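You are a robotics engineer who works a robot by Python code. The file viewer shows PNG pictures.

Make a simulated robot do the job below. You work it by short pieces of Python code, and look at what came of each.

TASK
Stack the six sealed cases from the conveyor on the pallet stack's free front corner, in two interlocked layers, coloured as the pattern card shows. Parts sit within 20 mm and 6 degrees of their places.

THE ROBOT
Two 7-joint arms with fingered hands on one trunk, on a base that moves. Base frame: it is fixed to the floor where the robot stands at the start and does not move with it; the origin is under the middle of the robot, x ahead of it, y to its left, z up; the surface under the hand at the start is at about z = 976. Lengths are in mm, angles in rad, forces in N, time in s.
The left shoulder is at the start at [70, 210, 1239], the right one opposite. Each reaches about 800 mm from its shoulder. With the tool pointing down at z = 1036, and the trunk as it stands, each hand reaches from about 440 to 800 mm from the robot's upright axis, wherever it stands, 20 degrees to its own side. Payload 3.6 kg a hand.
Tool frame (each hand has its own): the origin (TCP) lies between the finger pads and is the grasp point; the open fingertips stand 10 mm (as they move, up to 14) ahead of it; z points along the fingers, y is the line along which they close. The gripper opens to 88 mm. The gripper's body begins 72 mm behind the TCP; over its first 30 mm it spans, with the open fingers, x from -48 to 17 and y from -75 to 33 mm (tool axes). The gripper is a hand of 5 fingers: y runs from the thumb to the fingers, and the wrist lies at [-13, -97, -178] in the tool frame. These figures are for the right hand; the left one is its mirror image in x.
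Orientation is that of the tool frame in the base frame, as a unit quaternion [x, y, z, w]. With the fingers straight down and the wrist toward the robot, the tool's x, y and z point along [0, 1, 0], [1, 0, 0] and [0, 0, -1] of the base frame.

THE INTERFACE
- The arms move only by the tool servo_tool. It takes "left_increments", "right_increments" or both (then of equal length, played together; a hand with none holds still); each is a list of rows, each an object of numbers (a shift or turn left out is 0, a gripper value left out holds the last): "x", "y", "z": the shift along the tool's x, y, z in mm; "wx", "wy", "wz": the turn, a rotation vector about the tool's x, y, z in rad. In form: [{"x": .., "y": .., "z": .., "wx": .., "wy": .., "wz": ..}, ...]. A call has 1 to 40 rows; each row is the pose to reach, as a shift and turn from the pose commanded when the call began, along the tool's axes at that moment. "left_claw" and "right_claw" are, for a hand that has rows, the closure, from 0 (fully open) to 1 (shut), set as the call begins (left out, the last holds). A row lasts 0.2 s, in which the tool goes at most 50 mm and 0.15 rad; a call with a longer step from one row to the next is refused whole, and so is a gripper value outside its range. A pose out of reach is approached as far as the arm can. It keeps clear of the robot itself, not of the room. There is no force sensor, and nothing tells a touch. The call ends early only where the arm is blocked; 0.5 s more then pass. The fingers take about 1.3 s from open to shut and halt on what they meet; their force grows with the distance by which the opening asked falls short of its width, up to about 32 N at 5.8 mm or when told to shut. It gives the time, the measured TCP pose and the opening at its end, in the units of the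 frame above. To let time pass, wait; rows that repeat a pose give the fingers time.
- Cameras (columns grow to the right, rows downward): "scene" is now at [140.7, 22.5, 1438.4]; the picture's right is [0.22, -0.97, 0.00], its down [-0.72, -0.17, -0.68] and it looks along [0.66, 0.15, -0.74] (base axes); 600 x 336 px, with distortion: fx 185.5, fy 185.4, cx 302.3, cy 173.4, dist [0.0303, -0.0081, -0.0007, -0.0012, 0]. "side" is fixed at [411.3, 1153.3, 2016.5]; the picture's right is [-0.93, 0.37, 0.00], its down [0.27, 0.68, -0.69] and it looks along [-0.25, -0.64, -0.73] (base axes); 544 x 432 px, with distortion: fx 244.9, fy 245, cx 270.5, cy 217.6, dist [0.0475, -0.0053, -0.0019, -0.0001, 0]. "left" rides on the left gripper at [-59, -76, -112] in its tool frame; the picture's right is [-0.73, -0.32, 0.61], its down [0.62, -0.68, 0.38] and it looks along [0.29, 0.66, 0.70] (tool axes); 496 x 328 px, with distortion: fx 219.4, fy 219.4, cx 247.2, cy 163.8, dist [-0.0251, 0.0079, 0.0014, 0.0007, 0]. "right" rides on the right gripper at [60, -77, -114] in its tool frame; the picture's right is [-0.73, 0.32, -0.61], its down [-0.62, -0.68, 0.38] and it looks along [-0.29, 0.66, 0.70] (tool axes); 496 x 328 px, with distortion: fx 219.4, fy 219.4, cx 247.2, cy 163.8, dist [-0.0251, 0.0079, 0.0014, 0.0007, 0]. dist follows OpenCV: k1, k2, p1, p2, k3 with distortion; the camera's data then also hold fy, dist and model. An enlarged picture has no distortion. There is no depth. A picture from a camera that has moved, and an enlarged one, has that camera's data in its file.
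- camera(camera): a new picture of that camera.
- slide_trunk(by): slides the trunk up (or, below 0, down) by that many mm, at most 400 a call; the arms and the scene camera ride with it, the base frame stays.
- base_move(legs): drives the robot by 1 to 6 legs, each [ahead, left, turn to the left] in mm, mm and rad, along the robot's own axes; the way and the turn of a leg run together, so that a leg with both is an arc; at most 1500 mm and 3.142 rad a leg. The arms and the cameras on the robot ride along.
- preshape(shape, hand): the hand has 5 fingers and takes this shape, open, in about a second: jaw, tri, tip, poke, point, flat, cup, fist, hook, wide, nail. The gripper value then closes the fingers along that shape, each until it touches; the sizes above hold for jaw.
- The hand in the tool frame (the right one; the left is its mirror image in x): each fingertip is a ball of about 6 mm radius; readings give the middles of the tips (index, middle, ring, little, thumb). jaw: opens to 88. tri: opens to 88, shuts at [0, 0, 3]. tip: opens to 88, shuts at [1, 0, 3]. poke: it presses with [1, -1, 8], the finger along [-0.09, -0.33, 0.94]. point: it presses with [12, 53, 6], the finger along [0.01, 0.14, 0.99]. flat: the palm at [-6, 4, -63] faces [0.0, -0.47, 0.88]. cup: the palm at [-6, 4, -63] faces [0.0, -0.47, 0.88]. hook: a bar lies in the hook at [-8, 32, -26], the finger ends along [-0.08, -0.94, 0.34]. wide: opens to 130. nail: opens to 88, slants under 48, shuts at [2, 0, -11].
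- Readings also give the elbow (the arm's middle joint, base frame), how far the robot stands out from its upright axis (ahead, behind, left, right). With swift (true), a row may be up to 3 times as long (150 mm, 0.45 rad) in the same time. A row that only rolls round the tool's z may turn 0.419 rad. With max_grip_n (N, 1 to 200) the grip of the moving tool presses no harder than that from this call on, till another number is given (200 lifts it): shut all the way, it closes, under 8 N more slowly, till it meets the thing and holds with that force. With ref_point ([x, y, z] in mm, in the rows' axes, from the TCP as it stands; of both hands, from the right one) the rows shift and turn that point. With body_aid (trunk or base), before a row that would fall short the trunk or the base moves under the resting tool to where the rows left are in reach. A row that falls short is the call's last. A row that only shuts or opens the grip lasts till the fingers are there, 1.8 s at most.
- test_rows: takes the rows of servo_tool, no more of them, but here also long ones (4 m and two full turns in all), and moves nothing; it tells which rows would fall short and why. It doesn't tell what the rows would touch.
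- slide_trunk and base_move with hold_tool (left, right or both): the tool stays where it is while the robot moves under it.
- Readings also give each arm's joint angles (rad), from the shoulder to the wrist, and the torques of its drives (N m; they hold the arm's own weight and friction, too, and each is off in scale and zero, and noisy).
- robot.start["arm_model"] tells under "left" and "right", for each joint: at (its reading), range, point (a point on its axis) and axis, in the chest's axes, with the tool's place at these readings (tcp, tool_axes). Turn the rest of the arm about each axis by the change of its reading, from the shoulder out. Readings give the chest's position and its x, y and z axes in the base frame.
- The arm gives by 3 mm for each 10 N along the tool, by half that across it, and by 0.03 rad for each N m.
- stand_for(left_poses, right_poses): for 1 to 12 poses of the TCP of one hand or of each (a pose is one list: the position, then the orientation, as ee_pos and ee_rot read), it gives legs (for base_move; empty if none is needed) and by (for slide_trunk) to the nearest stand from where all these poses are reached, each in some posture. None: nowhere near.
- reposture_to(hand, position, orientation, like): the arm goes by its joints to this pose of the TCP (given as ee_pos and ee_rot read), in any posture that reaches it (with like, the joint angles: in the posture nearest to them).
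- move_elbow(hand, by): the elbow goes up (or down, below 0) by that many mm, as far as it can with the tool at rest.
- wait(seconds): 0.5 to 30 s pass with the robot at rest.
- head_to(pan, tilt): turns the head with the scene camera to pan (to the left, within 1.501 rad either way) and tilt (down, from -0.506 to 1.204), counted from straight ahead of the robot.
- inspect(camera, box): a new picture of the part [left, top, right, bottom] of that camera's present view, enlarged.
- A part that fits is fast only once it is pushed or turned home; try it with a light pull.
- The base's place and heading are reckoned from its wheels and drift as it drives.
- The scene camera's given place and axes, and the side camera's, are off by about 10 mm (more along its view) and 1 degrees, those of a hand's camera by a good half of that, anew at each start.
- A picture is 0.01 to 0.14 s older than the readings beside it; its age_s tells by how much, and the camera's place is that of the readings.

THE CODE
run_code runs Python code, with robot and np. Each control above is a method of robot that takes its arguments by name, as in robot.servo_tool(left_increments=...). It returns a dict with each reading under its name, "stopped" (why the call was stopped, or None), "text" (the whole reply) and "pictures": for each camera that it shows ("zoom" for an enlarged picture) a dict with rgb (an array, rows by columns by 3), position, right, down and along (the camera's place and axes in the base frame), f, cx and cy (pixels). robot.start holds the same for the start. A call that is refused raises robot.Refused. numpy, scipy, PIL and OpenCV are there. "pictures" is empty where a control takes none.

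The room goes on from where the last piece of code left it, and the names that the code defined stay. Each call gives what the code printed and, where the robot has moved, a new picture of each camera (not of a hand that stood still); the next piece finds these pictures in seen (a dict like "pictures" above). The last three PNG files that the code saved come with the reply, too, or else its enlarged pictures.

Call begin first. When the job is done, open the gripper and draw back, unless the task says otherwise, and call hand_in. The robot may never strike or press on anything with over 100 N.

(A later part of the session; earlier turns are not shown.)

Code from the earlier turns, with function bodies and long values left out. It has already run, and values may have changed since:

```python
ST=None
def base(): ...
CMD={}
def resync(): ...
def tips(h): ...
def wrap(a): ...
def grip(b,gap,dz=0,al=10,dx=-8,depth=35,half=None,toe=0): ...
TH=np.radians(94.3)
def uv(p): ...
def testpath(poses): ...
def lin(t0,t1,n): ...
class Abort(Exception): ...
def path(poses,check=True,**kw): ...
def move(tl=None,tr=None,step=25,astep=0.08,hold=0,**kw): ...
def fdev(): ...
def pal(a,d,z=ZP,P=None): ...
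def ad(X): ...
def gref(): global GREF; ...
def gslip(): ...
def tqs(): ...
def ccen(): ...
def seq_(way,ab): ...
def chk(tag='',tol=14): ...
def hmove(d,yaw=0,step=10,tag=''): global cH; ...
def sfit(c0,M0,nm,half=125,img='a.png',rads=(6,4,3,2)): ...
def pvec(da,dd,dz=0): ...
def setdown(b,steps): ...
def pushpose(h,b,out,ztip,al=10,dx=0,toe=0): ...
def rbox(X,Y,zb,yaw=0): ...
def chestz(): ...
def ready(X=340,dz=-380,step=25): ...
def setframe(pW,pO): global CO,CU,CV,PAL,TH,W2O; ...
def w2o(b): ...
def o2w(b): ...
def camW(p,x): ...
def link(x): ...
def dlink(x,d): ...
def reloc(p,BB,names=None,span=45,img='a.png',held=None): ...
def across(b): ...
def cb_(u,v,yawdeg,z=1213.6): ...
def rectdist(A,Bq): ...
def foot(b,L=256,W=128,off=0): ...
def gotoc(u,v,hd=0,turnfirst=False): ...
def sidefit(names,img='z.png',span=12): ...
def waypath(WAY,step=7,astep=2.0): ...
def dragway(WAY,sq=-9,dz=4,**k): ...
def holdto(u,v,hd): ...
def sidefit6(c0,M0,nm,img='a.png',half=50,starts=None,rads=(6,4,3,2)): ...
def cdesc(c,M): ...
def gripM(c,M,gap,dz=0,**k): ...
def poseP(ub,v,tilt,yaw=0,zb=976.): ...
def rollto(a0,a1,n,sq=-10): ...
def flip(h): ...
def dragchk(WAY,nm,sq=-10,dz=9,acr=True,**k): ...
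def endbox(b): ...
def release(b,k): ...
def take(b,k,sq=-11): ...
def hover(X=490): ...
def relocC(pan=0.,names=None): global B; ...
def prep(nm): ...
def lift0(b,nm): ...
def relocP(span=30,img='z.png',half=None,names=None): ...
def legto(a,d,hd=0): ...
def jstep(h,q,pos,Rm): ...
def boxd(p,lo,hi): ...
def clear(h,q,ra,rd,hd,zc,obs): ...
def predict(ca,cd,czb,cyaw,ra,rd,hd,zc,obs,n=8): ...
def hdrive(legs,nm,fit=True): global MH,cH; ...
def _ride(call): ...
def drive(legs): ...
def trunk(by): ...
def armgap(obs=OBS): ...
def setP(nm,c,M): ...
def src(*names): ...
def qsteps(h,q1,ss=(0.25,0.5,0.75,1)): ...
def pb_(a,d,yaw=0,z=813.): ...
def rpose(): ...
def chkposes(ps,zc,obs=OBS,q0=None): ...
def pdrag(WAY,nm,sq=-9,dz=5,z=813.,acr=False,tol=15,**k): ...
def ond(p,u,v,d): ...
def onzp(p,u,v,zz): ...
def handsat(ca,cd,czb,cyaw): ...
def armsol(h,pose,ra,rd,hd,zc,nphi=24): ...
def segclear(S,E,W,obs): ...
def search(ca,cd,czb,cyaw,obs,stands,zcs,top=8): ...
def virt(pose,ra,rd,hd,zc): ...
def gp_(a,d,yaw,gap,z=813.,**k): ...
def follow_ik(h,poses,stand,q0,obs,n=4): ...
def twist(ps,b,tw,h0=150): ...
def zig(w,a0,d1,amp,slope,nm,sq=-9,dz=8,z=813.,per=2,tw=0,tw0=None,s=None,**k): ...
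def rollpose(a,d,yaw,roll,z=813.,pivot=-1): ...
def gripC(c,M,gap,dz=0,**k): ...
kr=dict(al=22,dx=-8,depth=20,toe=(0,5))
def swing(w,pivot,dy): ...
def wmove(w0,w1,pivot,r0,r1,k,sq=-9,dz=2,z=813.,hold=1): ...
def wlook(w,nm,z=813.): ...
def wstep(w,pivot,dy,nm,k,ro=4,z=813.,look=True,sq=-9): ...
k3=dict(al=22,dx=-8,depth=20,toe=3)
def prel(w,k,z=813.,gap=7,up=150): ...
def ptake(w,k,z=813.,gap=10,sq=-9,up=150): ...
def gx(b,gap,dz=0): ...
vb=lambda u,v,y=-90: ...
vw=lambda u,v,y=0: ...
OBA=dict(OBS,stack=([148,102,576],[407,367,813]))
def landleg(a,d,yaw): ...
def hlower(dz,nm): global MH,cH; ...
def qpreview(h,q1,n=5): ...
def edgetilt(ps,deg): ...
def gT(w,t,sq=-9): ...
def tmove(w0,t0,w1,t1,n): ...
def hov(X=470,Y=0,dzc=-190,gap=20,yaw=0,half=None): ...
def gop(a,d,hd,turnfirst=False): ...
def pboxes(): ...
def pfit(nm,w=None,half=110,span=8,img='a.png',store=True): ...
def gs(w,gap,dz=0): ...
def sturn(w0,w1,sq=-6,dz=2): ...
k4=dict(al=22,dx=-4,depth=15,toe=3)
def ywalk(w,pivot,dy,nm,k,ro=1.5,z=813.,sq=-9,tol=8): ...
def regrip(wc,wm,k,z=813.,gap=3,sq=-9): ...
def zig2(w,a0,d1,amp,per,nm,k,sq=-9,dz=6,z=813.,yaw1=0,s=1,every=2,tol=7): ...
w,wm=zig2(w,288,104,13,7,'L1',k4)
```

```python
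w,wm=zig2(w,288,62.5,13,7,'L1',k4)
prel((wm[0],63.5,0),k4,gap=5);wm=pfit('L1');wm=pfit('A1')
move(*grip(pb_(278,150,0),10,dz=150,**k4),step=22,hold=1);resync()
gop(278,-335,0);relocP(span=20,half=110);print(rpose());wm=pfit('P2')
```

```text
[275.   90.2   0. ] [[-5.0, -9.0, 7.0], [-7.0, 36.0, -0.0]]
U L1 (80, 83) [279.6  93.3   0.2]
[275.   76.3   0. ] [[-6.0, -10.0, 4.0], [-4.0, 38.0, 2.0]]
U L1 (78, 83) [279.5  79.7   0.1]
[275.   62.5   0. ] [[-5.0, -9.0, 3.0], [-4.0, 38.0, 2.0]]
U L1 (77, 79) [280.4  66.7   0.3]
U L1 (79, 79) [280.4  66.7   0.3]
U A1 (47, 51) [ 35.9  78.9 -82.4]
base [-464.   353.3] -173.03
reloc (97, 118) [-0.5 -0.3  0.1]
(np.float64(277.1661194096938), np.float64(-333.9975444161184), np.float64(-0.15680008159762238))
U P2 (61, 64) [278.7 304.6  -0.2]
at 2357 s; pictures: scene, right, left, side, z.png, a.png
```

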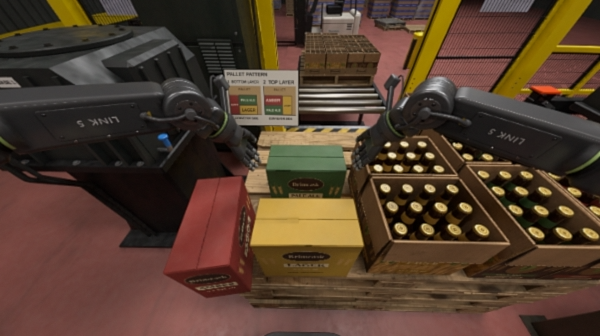

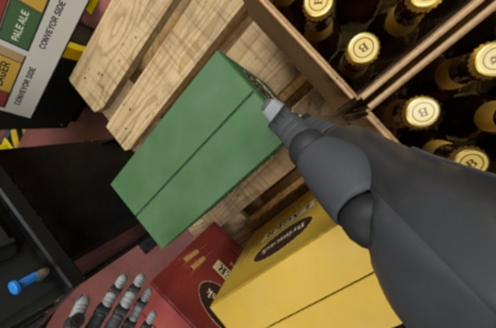

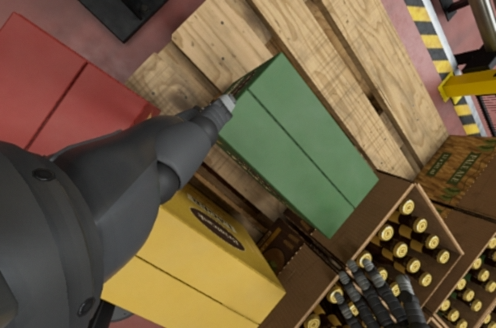

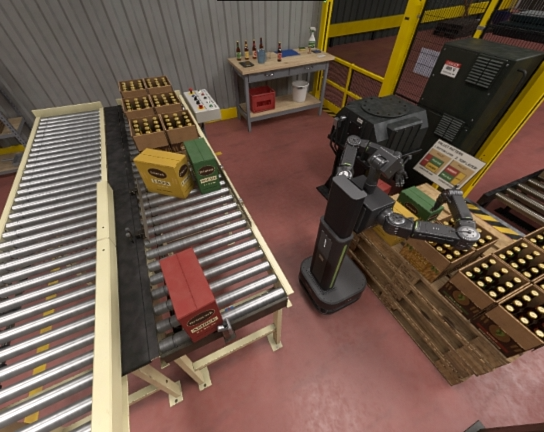

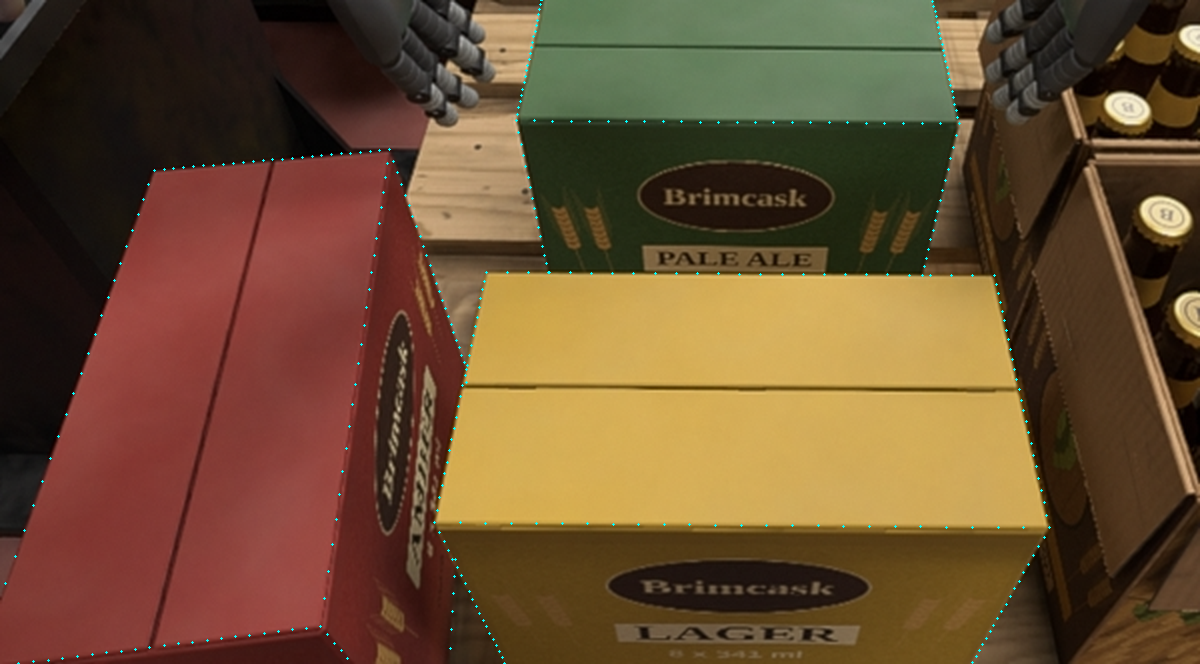

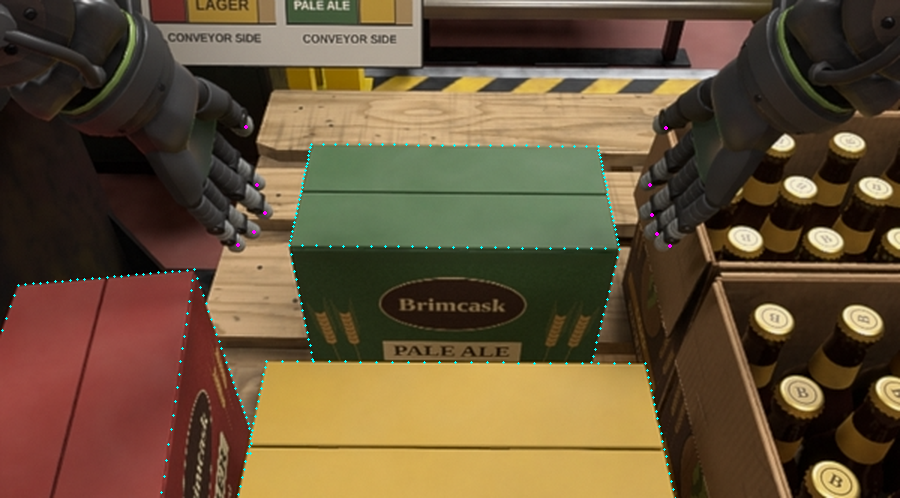

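```python
w=(278.7,304.6,0);ptake(w,k3,gap=7)
def wstep2(w,pv,dy,nm,z=813.,ro=4,k=kr):
    w1=wstep(w,pv,dy,nm[0],k,ro=ro,z=z,look=False);wm=pfit(nm,w1)
    if np.linalg.norm(np.subtract(wm,w1)[:2])>10 or abs(wm[2]-w1[2])>3: raise Abort('case not following')
    return w1
w=wstep2(w,-1,5.97,'P2');w=wstep2(w,1,-11.94,'P2');w=wstep2(w,-1,11.94,'P2')
```

```text
down [[-5.0, -1.0, -1.0], [-2.0, 3.0, 1.0]] [{'open': 358, 'ped': 234}, {'open': 55, 'ped': 671}]
squeeze [[4.0, -17.0, -2.0], [-2.0, 26.0, 4.0]]
cmd [279.4 291.3   6. ] [[4.0, -26.0, 12.0], [-8.0, 23.0, 6.0]] 60
U P2 (51, 61) [281.7 291.8   5.8]
cmd [279.4 264.7  -6. ] [[-1.0, -26.0, 6.0], [0.0, 28.0, 10.0]] 64
U P2 (52, 57) [272.9 266.   -5.9]
cmd [279.4 238.    6. ] [[8.0, -27.0, 10.0], [-9.0, 27.0, 5.0]] 59
U P2 (51, 57) [279.  238.5   6.1]
at 2389 s; pictures: scene, right, left, side, a.png
```

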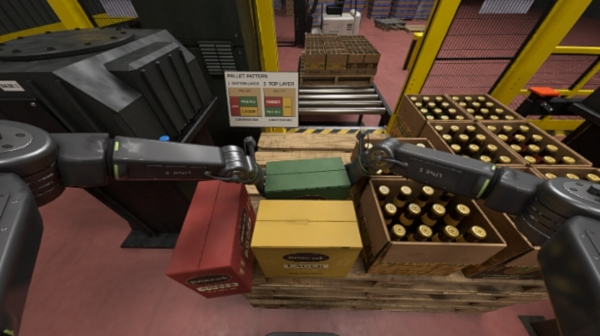

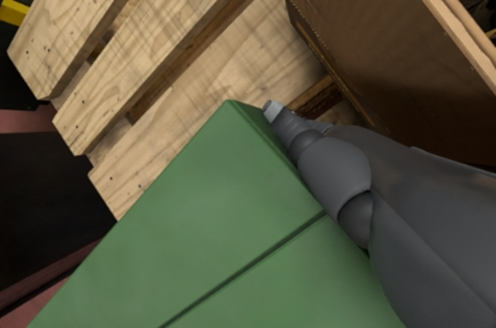

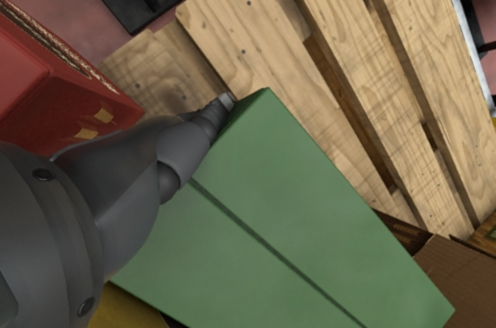

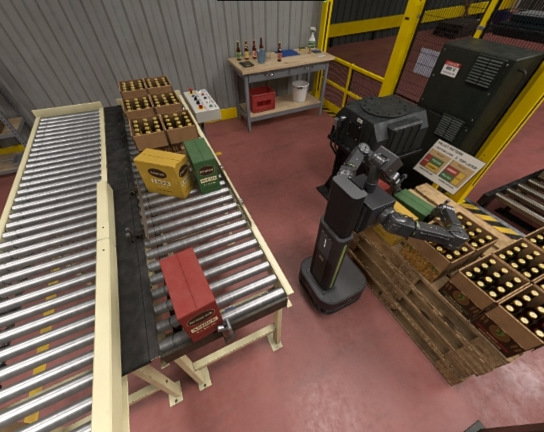

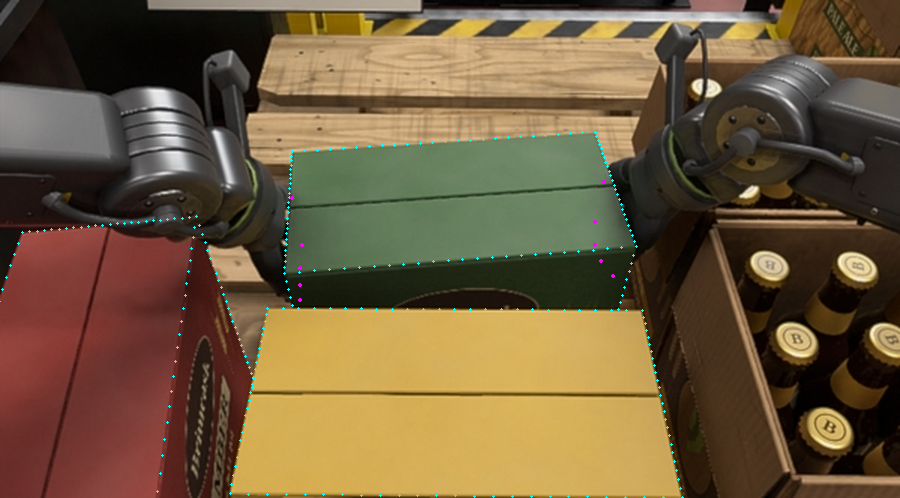

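```python
w=wstep2(w,1,-11.94,'P2');w=wstep2(w,-1,5.97,'P2')
move(*grip(pb_(*w),-8,dz=4,**k3),step=3,astep=0.02)
ps=[grip(pb_(*x),-8,dz=4,**k3) for x in waypath([w,(264,w[1],0)],4)];path(ps+ps[-1:]*2);print(fdev());wm=pfit('P2',(267,w[1],0))
```

```text
cmd [279.4 211.4  -6. ] [[-0.0, -19.0, 4.0], [-1.0, 29.0, 8.0]] 63
U P2 (47, 54) [277.2 211.3  -5.5]
cmd [278.7 198.1   0. ] [[-0.0, -28.0, 6.0], [-5.0, 22.0, 5.0]] 60
U P2 (38, 42) [281.6 197.5   0.5]
[[3.0, -6.0, 0.0], [-4.0, 37.0, 3.0]]
U P2 (33, 41) [268.3 196.4   0.5]
at 2408 s; pictures: scene, right, left, side, a.png
```

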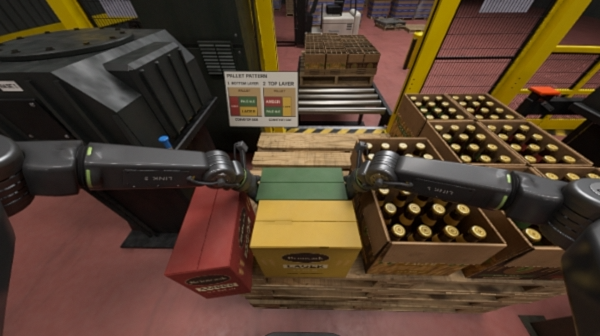

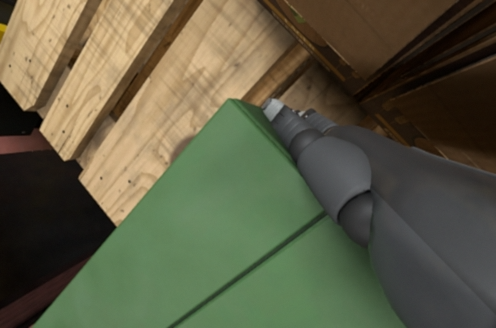

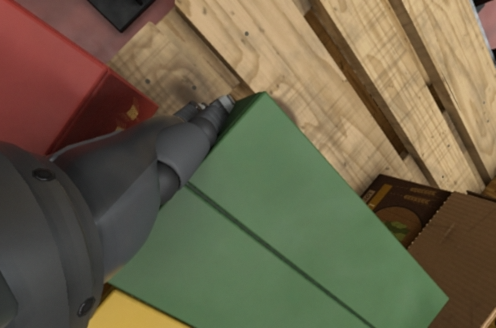

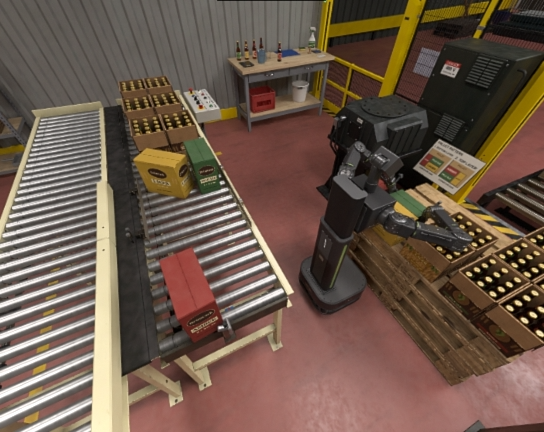

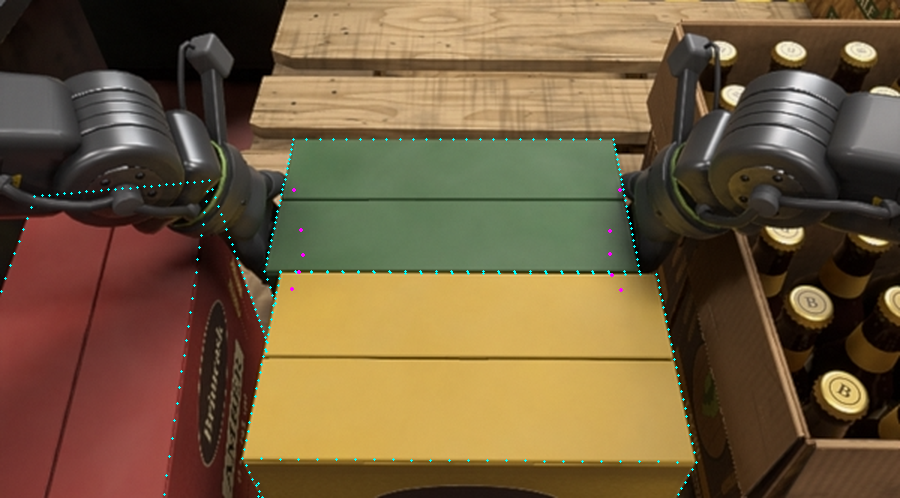

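```python
ps=[grip(pb_(*x),-8,dz=4,**k3) for x in waypath([(264,w[1],0),(262,w[1],0)],4)];path(ps+ps[-1:]*2)
prel((266,197,0),k3,gap=5);wm=pfit('P2');wm=pfit('L1')
gop(278,-380,0);relocP(span=20,half=110);wm=pfit('L1')
kq=dict(al=22,dx=-22,depth=20,toe=4)
def g1(i,w,gap,dz=0,z=813.,**k):
    t=grip(pb_(*w,z),gap,dz=dz,**k);return [t[0],None] if i==0 else [None,t[1]]
move(grip(pb_(240,100,0),10,dz=150,**kq)[0],grip(pb_(*wm),8,dz=150,**kq)[1],step=22,hold=1);resync()
move(*g1(1,wm,8,**kq),step=14,hold=2);print(fdev());resync()
w0=wm
for g_ in (-6,-14,-19):
    move(*g1(1,(w0[0],w0[1],0),g_,**kq),step=3,hold=2);print(g_,fdev());wm=pfit('L1')
    if wm[0]<267.5: break
```

```text
U P2 (38, 42) [266.  196.6   0.5]
U L1 (67, 68) [280.   66.8   0.3]
base [-418.5  357.8] -172.92
reloc (117, 127) [ 0.2 -0.2  0.1]
U L1 (66, 68) [279.9  66.9   0.3]
[[1.0, 0.0, -0.0], [0.0, -3.0, -3.0]]
-6 [[0.0, 1.0, 3.0], [-3.0, 21.0, -2.0]]
U L1 (65, 65) [279.9  67.    0.3]
-14 [[0.0, 1.0, 3.0], [-3.0, 24.0, 0.0]]
U L1 (60, 67) [272.3  66.6   0.5]
-19 [[1.0, 2.0, 3.0], [-2.0, 28.0, 2.0]]
U L1 (62, 66) [267.5  66.4   0.7]
at 2427 s; pictures: scene, right, left, side, z.png, a.png
```

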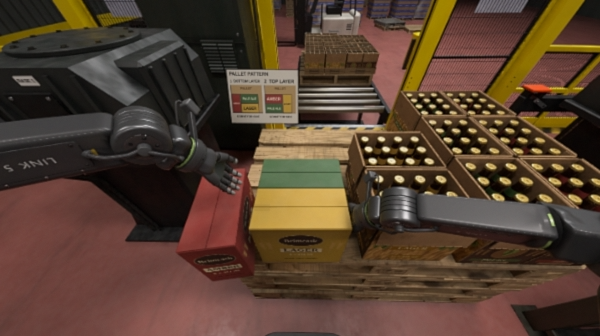

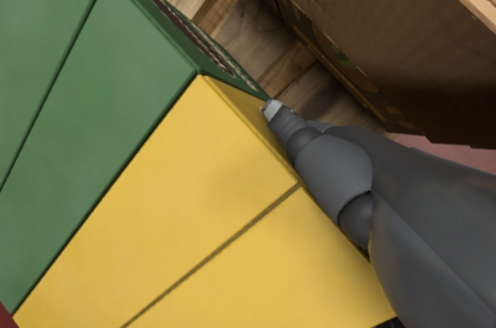

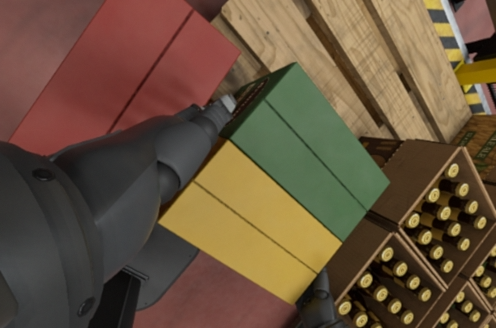

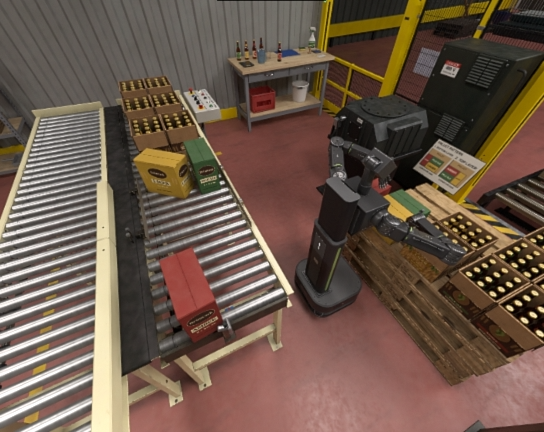

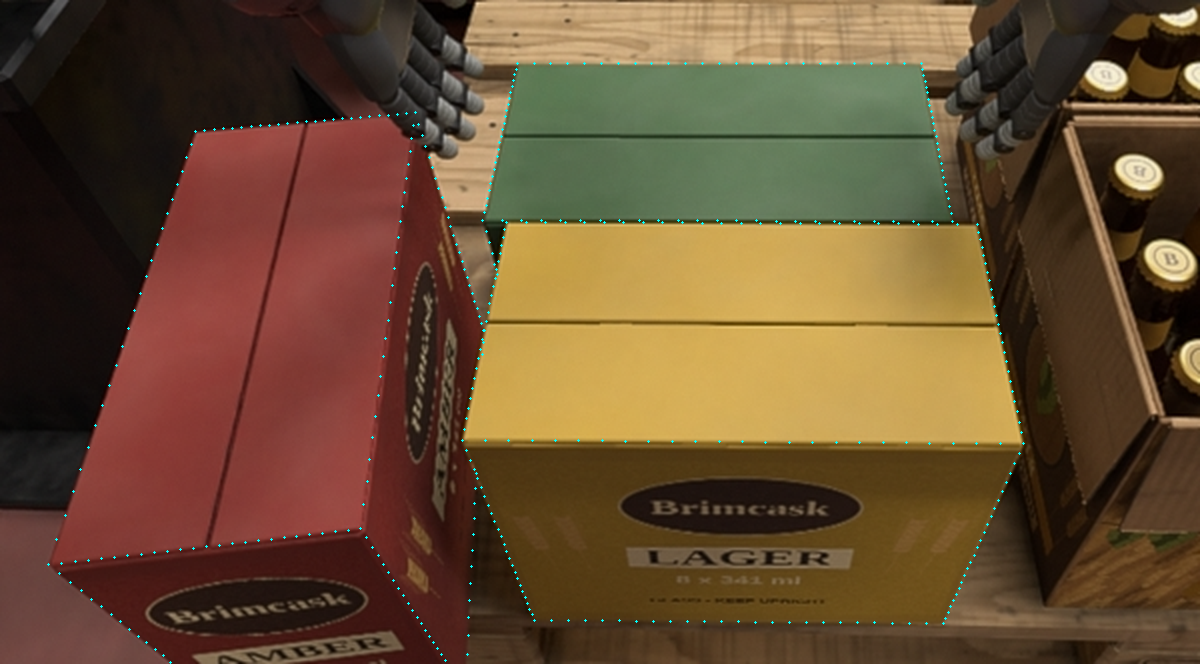

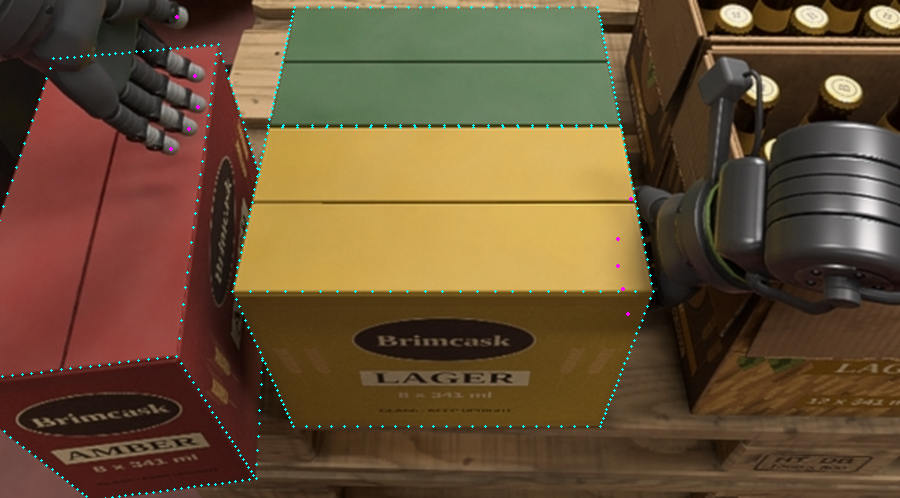

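```python
move(*g1(1,wm,6,**kq),step=4,hold=1);resync();move(*g1(1,wm,6,dz=150,**kq),step=18,hold=1);resync();wm=pfit('L1')
def lpush(w,gap,dz=0,dx=-15,pb=pb_,z=813.): return grip(pb(w[0],w[1],w[2]+90,z),gap,dz=dz,al=22,dx=dx,half=64,depth=70,toe=7)[0]
def fpush(a,d,zz,P=True):
    _,M_=grip(pb_(0,0,0) if P else np.array([0,0,np.pi,0.]),0,al=72,toe=0)[1];tip=np.array(ST['right_fingertips'][1])
    return ((pal(a,d-6,zz) if P else np.array([a,d-6,zz]))-M_@tip,M_)
pb0=lambda a,d,y=0,z=813.: np.array([a,d,np.pi+np.radians(y),z])
for stand in ((120,-520,0,1030),(120,-520,0,980)):
    print(stand)
    follow_ik('left',[lpush((36,79,-82.4),12,200,pb=pb0),lpush((36,79,-82.4),12,pb=pb0),lpush((70,85,-90),-8,pb=pb0)],stand,ST['left_joint angles'],OBA)
    follow_ik('right',[fpush(68,-90,900,False),fpush(68,-80,670,False),fpush(68,10,670,False)],stand,ST['right_joint angles'],OBA,n=8)
```

```text
U L1 (61, 66) [267.7  66.6   0.7]
(120, -520, 0, 1030)
l [1.93, 0.82, -1.96, 1.68, -1.25, 0.77, -0.8] mg 0.45 err 0 {'open': 583, 'ped': 270, 'stack': 325} [-295.0, -235.0, 1101.0] [-108.0, -13.0, 1066.0]
l [1.55, 0.72, -2.09, 1.54, -1.44, 0.38, -0.83] mg 0.48 err 0 {'open': 533, 'ped': 270, 'stack': 233} [-272.0, -206.0, 1012.0] [-108.0, -13.0, 866.0]
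l [1.47, 0.59, -1.97, 1.4, -1.3, 0.48, -1.06] mg 0.51 err 0 {'open': 490, 'ped': 267, 'stack': 184} [-237.0, -185.0, 994.0] [-65.0, 13.0, 866.0]
r [1.51, 0.16, -1.79, 2.47, -3.04, 1.84, 0.32] mg -0.42 err 0 {'open': 224, 'ped': 647, 'stack': 261} [352.0, -146.0, 1004.0] [123.0, -325.0, 971.0]
r [1.15, 0.09, -2.31, 1.96, -3.56, 1.61, 0.62] mg -0.7 err 0 {'open': 195, 'ped': 645, 'stack': 239} [338.0, -180.0, 886.0] [123.0, -315.0, 741.0]
r [1.25, 0.13, -2.26, 1.77, -3.5, 1.33, 0.69] mg -0.69 err 0 {'open': 189, 'ped': 569, 'stack': 235} [351.0, -167.0, 916.0] [123.0, -225.0, 741.0]
(120, -520, 0, 980)
l [2.0, 0.81, -1.92, 1.65, -1.18, 0.87, -0.81] mg 0.46 err 0 {'open': 583, 'ped': 270, 'stack': 325} [-292.0, -240.0, 1069.0] [-108.0, -13.0, 1066.0]
l [1.66, 0.76, -2.07, 1.62, -1.42, 0.47, -0.8] mg 0.49 err 0 {'open': 533, 'ped': 270, 'stack': 233} [-282.0, -213.0, 989.0] [-108.0, -13.0, 866.0]
l [1.59, 0.63, -1.97, 1.48, -1.29, 0.54, -1.0] mg 0.52 err 0 {'open': 490, 'ped': 267, 'stack': 184} [-247.0, -189.0, 975.0] [-65.0, 13.0, 866.0]
r [1.69, 0.16, -1.68, 2.5, -2.8, 1.82, 0.37] mg -0.41 err 0 {'open': 231, 'ped': 647, 'stack': 267} [351.0, -147.0, 1013.0] [123.0, -325.0, 971.0]
r [1.31, 0.05, -2.3, 2.11, -3.42, 1.69, 0.65] mg -0.56 err 0 {'open': 186, 'ped': 640, 'stack': 219} [327.0, -160.0, 883.0] [123.0, -315.0, 741.0]
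r [1.41, 0.12, -2.27, 1.92, -3.38, 1.39, 0.7] mg -0.55 err 0 {'open': 179, 'ped': 569, 'stack': 221} [348.0, -152.0, 913.0] [123.0, -225.0, 741.0]
at 2431 s; pictures: scene, right, side, a.png
```

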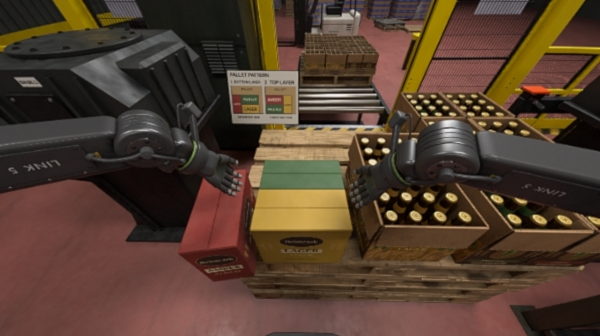

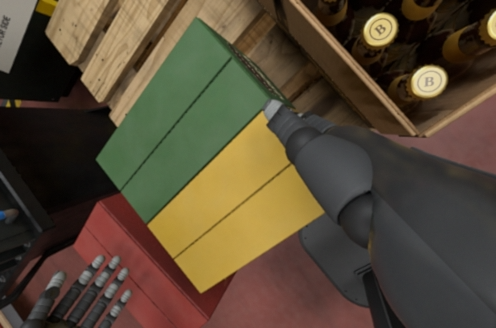

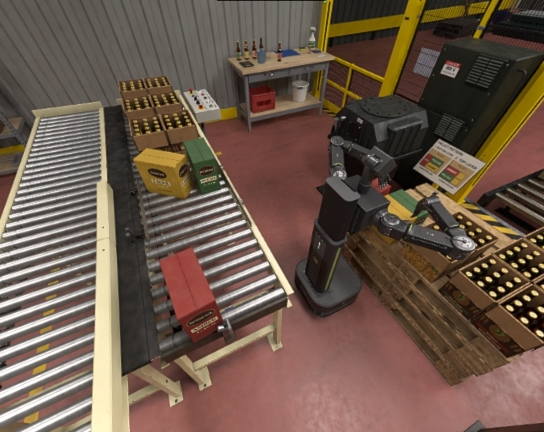

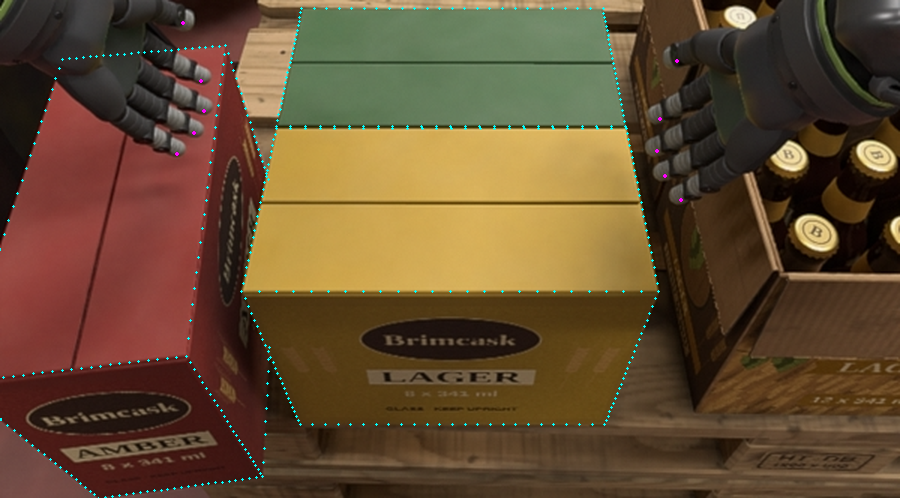

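```python
def rpush(w,gap,dz=0,al=0,dx=0,pb=pb_,z=813.,depth=50,toe=6): return grip(pb(w[0],w[1],w[2],z),gap,dz=dz,al=al,dx=dx,depth=depth,toe=toe)[1]
for stand in ((-120,-520,-10,1080),(-150,-480,-25,1080)):
    print(stand)
    follow_ik('left',[lpush((36,79,-82.4),12,200,pb=pb0),lpush((36,79,-82.4),12,pb=pb0),lpush((70,85,-90),-8,pb=pb0)],stand,ST['left_joint angles'],OBA)
    follow_ik('right',[rpush((68,85,-90),20,180,pb=pb0),rpush((68,85,-90),20,pb=pb0),rpush((68,131,-90),-10,pb=pb0)],stand,ST['right_joint angles'],OBA,n=8)
```

```text
(-120, -520, -10, 1080)
l [1.85, 0.43, -2.0, 1.62, -1.7, 0.66, -0.05] mg 0.44 err 0 {'open': 583, 'ped': 270, 'stack': 325} [-366.0, -122.0, 1149.0] [-108.0, -13.0, 1066.0]
l [1.42, 0.32, -2.08, 1.36, -2.15, 0.43, 0.15] mg 0.49 err 0 {'open': 533, 'ped': 270, 'stack': 233} [-332.0, -115.0, 1023.0] [-108.0, -13.0, 866.0]
l [1.39, 0.15, -2.05, 1.09, -1.68, 0.38, -0.4] mg 0.46 err 0 {'open': 490, 'ped': 267, 'stack': 184} [-281.0, -119.0, 1012.0] [-65.0, 13.0, 866.0]
r [1.52, 0.71, -1.51, 2.08, -2.1, 1.41, 1.22] mg -0.0 err 0 {'open': 362, 'ped': 464, 'stack': 318} [321.0, -275.0, 1068.0] [61.0, -140.0, 1080.0]
r [1.19, 0.66, -1.71, 1.89, -2.52, 1.14, 1.32] mg 0.03 err 0 {'open': 324, 'ped': 464, 'stack': 218} [304.0, -282.0, 980.0] [61.0, -140.0, 900.0]
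r [1.23, 0.51, -1.68, 1.57, -2.38, 1.03, 1.14] mg 0.29 err 0 {'open': 316, 'ped': 403, 'stack': 153} [269.0, -251.0, 984.0] [61.0, -64.0, 900.0]
(-150, -480, -25, 1080)
l [1.89, 0.77, -2.02, 1.98, -2.0, 0.82, 0.32] mg 0.37 err 0 {'open': 583, 'ped': 256, 'stack': 325} [-388.0, -40.0, 1146.0] [-108.0, -13.0, 1066.0]
l [1.39, 0.66, -2.04, 1.72, -2.58, 0.63, 0.58] mg 0.29 err 0 {'open': 533, 'ped': 254, 'stack': 233} [-355.0, -32.0, 1022.0] [-108.0, -13.0, 866.0]
l [1.45, 0.48, -2.11, 1.52, -2.37, 0.47, 0.4] mg 0.33 err 0 {'open': 490, 'ped': 243, 'stack': 184} [-302.0, -27.0, 1033.0] [-65.0, 13.0, 866.0]
r [1.52, 0.51, -1.52, 2.01, -2.07, 1.36, 1.11] mg 0.06 err 0 {'open': 389, 'ped': 464, 'stack': 318} [302.0, -306.0, 1068.0] [61.0, -140.0, 1080.0]
r [1.21, 0.46, -1.73, 1.83, -2.48, 1.1, 1.18] mg 0.08 err 0 {'open': 349, 'ped': 464, 'stack': 218} [285.0, -314.0, 974.0] [61.0, -140.0, 900.0]
r [1.24, 0.29, -1.7, 1.48, -2.34, 0.99, 1.0] mg 0.33 err 0 {'open': 336, 'ped': 403, 'stack': 153} [246.0, -277.0, 978.0] [61.0, -64.0, 900.0]
at 2431 s; pictures: none, as the robot has not moved
```

```python
trunk(1080-chestz());resync();hov(480,0,-230,10)
gop(-120,-535,-12);relocP(span=25,half=100);print(rpose());w=pfit('A1')
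move(lpush(w,14,210),None,step=22,astep=0.07,hold=1);resync();move(lpush(w,12),None,step=16,hold=2);print(fdev());resync()
move(lpush(w,-6),None,step=3,hold=2);print(fdev())
def lgo(w0,w1,g=-6):
    ps=[[lpush(x,g),None] for x in waypath([w0,w1],3,1.0)];path(ps+ps[-1:]*2);print(fdev());return pfit('A1',w1)
wm=lgo(w,(50,83,-88))
```

```text
base [-214.3  -15.2] 176.24
reloc (85, 94) [1.4 1.4 0.7]
(np.float64(-118.75807042761558), np.float64(-537.5966378872935), np.float64(-11.343794105184706))
U A1 (75, 80) [ 35.8  79.  -82.3]
[[-1.0, 0.0, 3.0], [-1.0, 1.0, 0.0]]
[[4.0, -22.0, 3.0], [4.0, -10.0, -5.0]]
[[-7.0, -20.0, 5.0], [-0.0, -5.0, 2.0]]
U A1 (70, 79) [ 56.8  83.8 -87.3]
at 2448 s; pictures: scene, right, left, side, z.png, a.png
```

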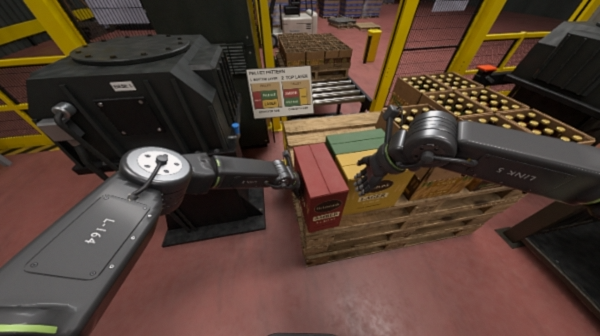

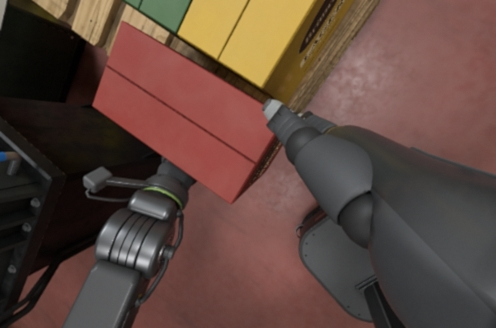

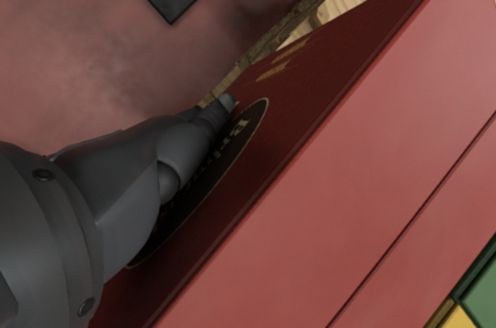

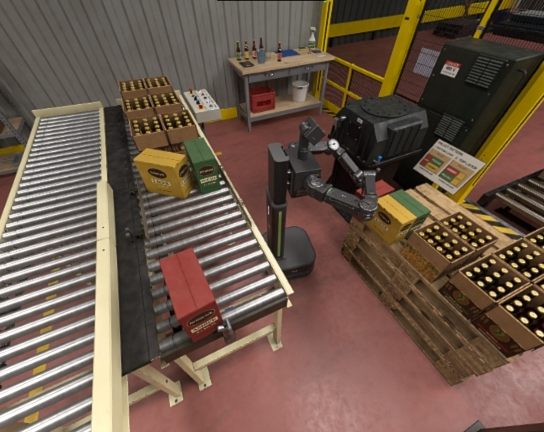

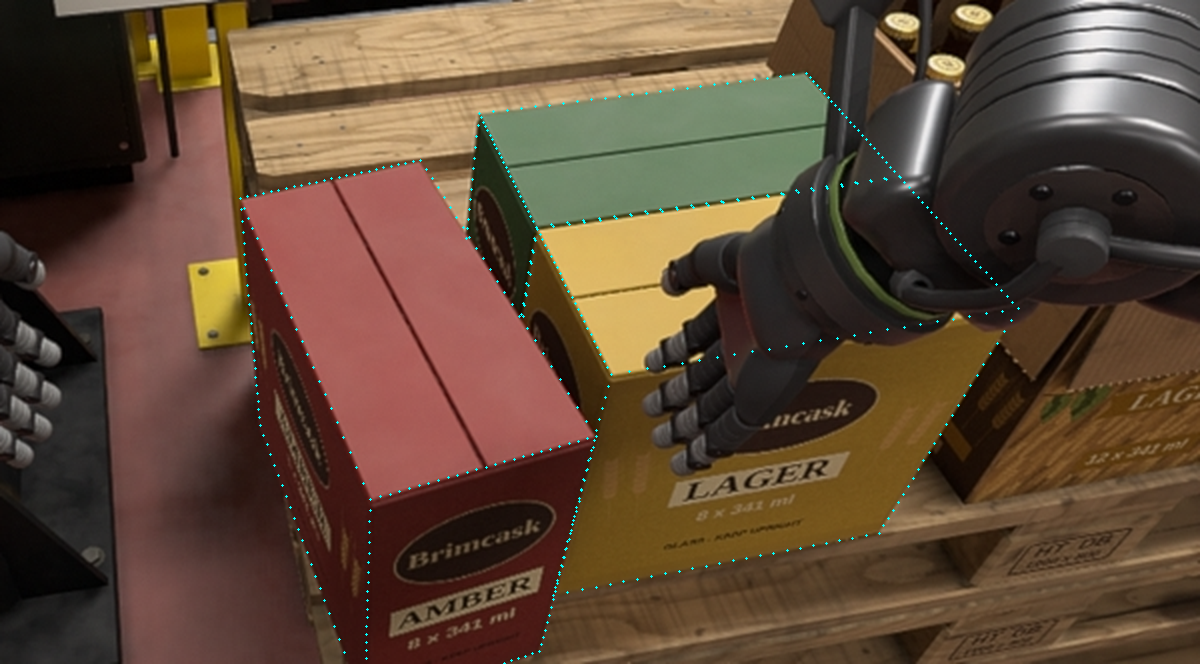

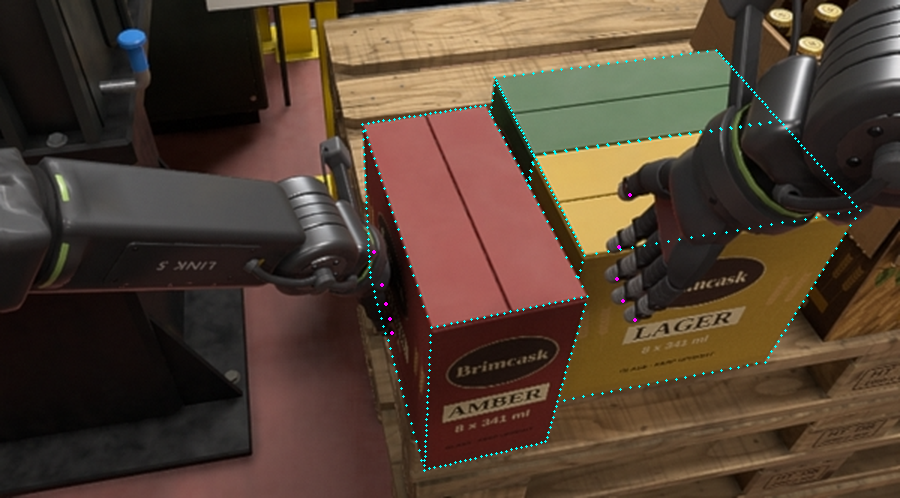

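```python
wm=lgo((50,83,-88),(59,87,-91))
move(lpush((wm[0],wm[1]+20,-90),16),None,step=4,hold=1);resync()
t=rpush((wm[0],wm[1],-90),45,110);print(testpath(lin([None,CMD['right']],[None,t],16)+[[None,rpush((wm[0],wm[1],-90),14)],[None,rpush((wm[0],131,-90),-8)]]))
print([ad(p_+M_@[-8,87,-14]).round(0).tolist() for _,(p_,M_) in lin([None,CMD['right']],[None,t],5)])
```

```text
[[-6.0, -21.0, 4.0], [-2.0, -3.0, 1.0]]
U A1 (74, 78) [ 64.8  86.  -89.6]
every row is in reach
[[118.0, -81.0, 851.0], [108.0, -86.0, 830.0], [95.0, -89.0, 811.0], [80.0, -87.0, 794.0], [63.0, -81.0, 778.0]]
at 2453 s; pictures: scene, left, side, a.png
```

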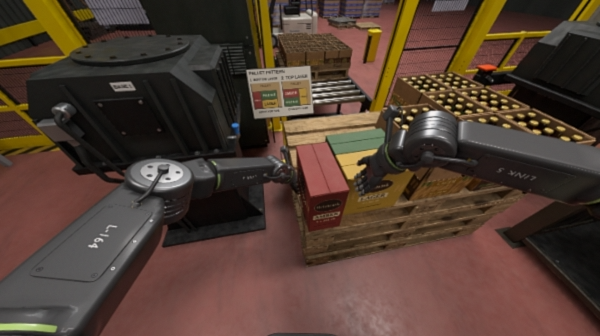

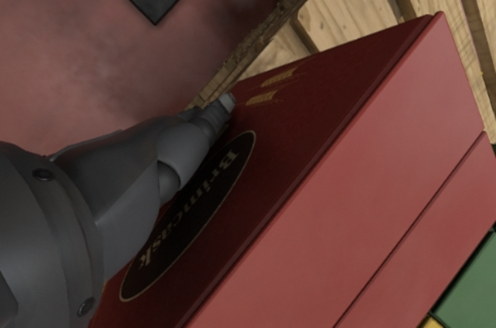

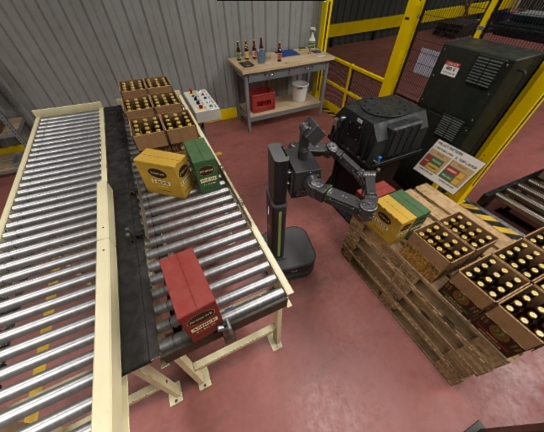

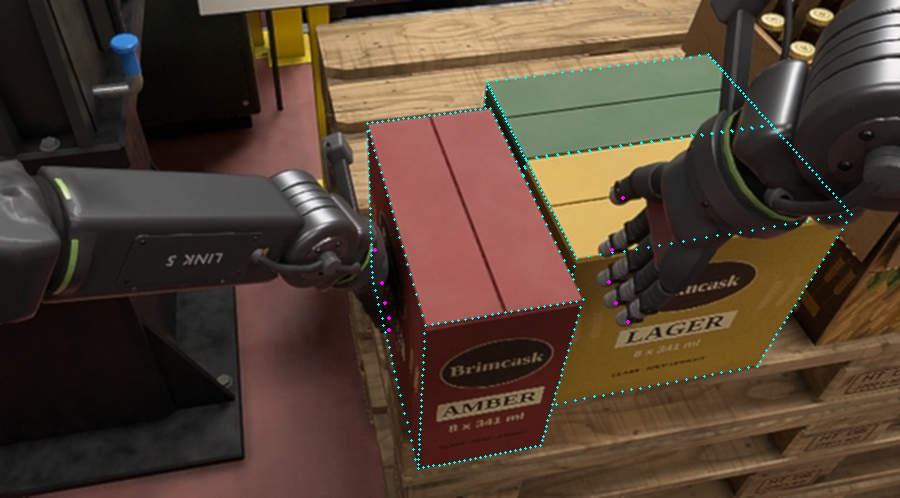

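```python
a0=wm[0];d0=wm[1]
move(None,rpush((a0,d0,-90),65,125),step=15,astep=0.09,hold=1);resync()
move(None,rpush((a0,d0,-90),30),step=15,hold=1);move(None,rpush((a0,d0,-90),12),step=6,hold=2);print(fdev());resync()
for d_ in (d0+12,d0+28):
    move(None,rpush((a0,d_,-90),0),step=3,hold=2);print(fdev());wm=pfit('A1',(a0,d_,-90))
```

```text
[[-0.0, -0.0, 0.0], [3.0, -2.0, 3.0]]
[[0.0, 3.0, -1.0], [15.0, 3.0, 5.0]]
U A1 (60, 67) [ 64.6  99.9 -89.3]
[[0.0, 3.0, -1.0], [17.0, -0.0, 4.0]]
U A1 (59, 66) [ 64.8 117.7 -90. ]
at 2465 s; pictures: scene, right, side, a.png
```

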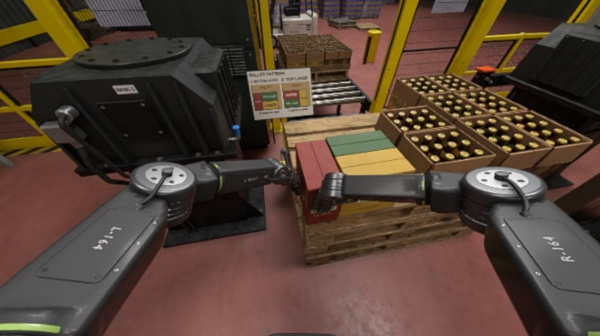

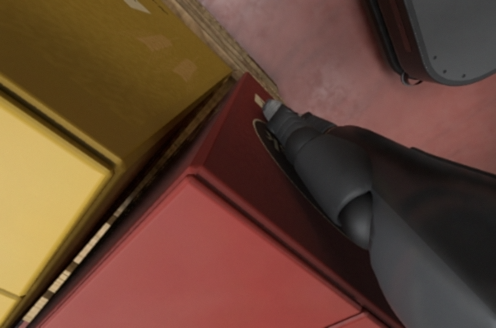

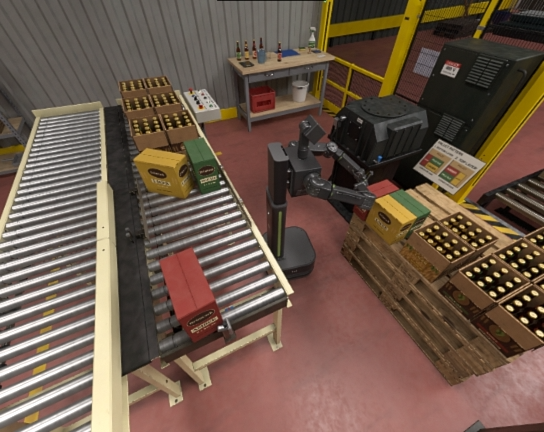

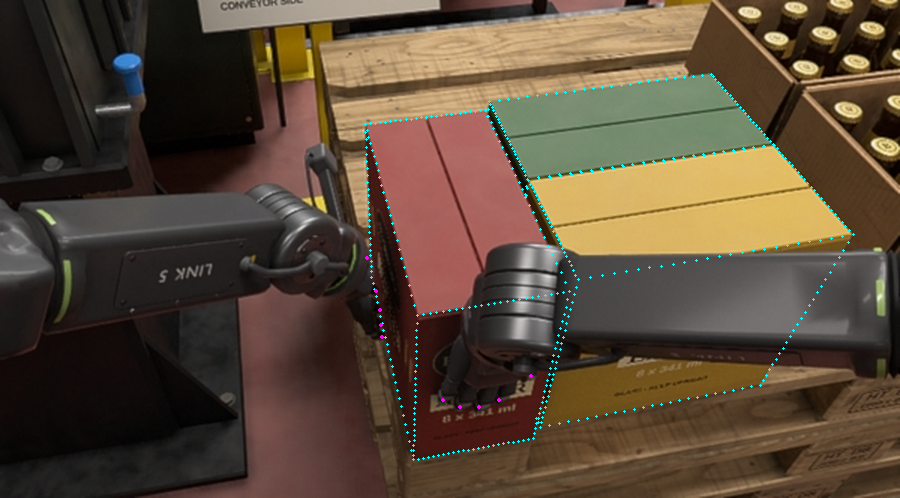

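```python
move(None,rpush((a0,128,-90),0),step=3,hold=2);print(fdev());wm=pfit('A1',(a0,131,-90))
move(None,rpush((a0,128,-90),40),step=6,hold=1);resync()
w=(wm[0],wm[1],-90)
move(lpush(w,12,dx=-28),None,step=6,hold=1);resync();move(lpush((63.5,w[1],-90),-6,dx=-28),None,step=2,hold=2);print(fdev());wm=pfit('A1',(70,w[1],-90))
move(lpush(w,16,dx=-28),None,step=4,hold=1);resync()
move(lpush(w,18,210,dx=-28),rpush((a0,100,-90),50,125),step=18,hold=1);resync();trunk(200);resync();hov(480,0,-230,20)
for n_ in ('A1','L1','P2'): pfit(n_,half=130)
```

```text
[[0.0, 3.0, -1.0], [14.0, 2.0, 3.0]]
U A1 (59, 67) [ 65.3 133.1 -89.9]
[[-1.0, -21.0, 2.0], [-1.0, 1.0, -0.0]]
U A1 (62, 67) [ 65.  133.3 -90. ]
U A1 (80, 99) [ 64.9 132.8 -89.9]
U L1 (70, 70) [266.6  66.9   0.7]
U P2 (28, 28) [265.6 196.6   0.9]
at 2486 s; pictures: scene, right, left, side, a.png
```

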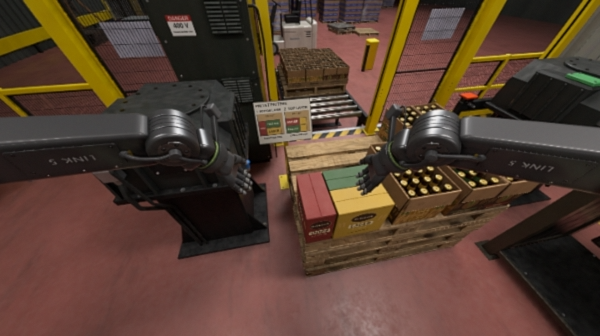

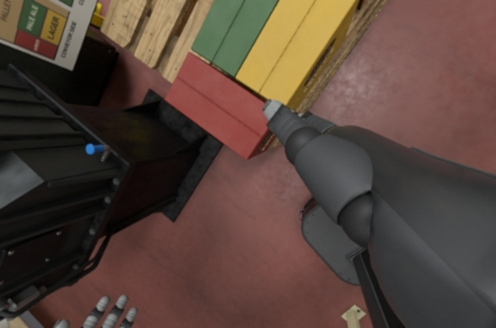

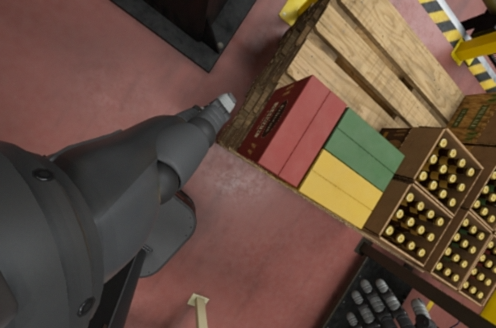

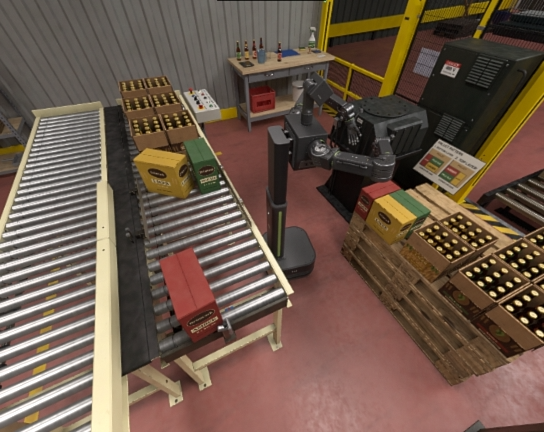

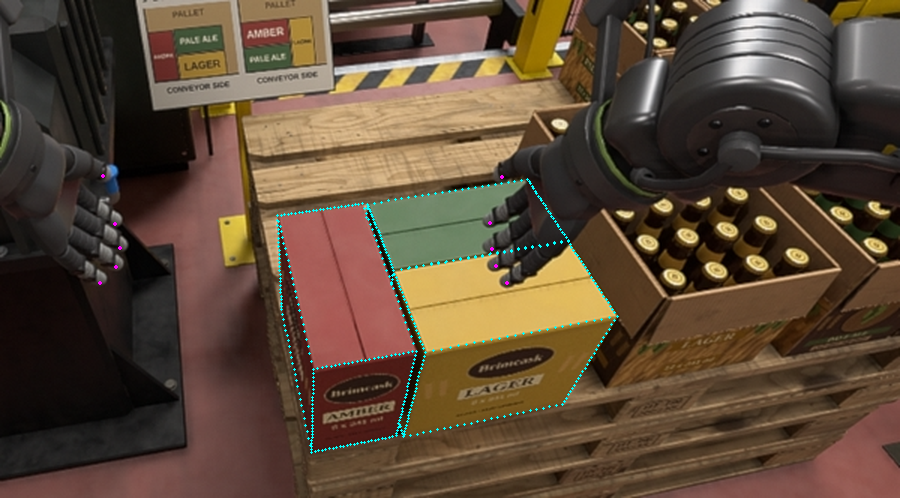

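```python
trunk(1400-chestz());resync();hover(470);resync();print(tips('left')[:,2].min(),tips('right')[:,2].min(),ST['left_elbow'],ST['right_elbow'])
drive([[60,0,0]])
b_=base();drive([[0,0,wrap(TH-np.pi/2-b_[2])]])
relocC();print(uv(base()[:2]).round(0),np.degrees(wrap(base()[2]-TH+np.pi/2)).round(1))
gotoc(-30,-470,0);sidefit(['A2','P1','L2']);relocC();print(uv(base()[:2]).round(0),np.degrees(wrap(base()[2]-TH+np.pi/2)).round(1))
```

```text
1246.9694479910324 1247.5511086446786 [-473.5, -463.0, 1480.6] [-408.8, 465.5, 1457.1]
base [-270.2   -9.1] 175.84
base [-276.5  -11.3] 10.54
reloc (108, 133) [-1.8  0.2  2.8]
[ 454. -585.] 1.0
base [-243.2  487. ] 10.71
A2 (76, 86) [-108.  255.] 4.3
P1 (79, 91) [726.  -6.] -0.6
L2 (83, 96) [740. 216.] -131.4
reloc (104, 125) [-0.4 -1.2  0.8]
[ -33. -470.] 0.8
at 2507 s; pictures: scene, right, left, side, z.png, a.png
```

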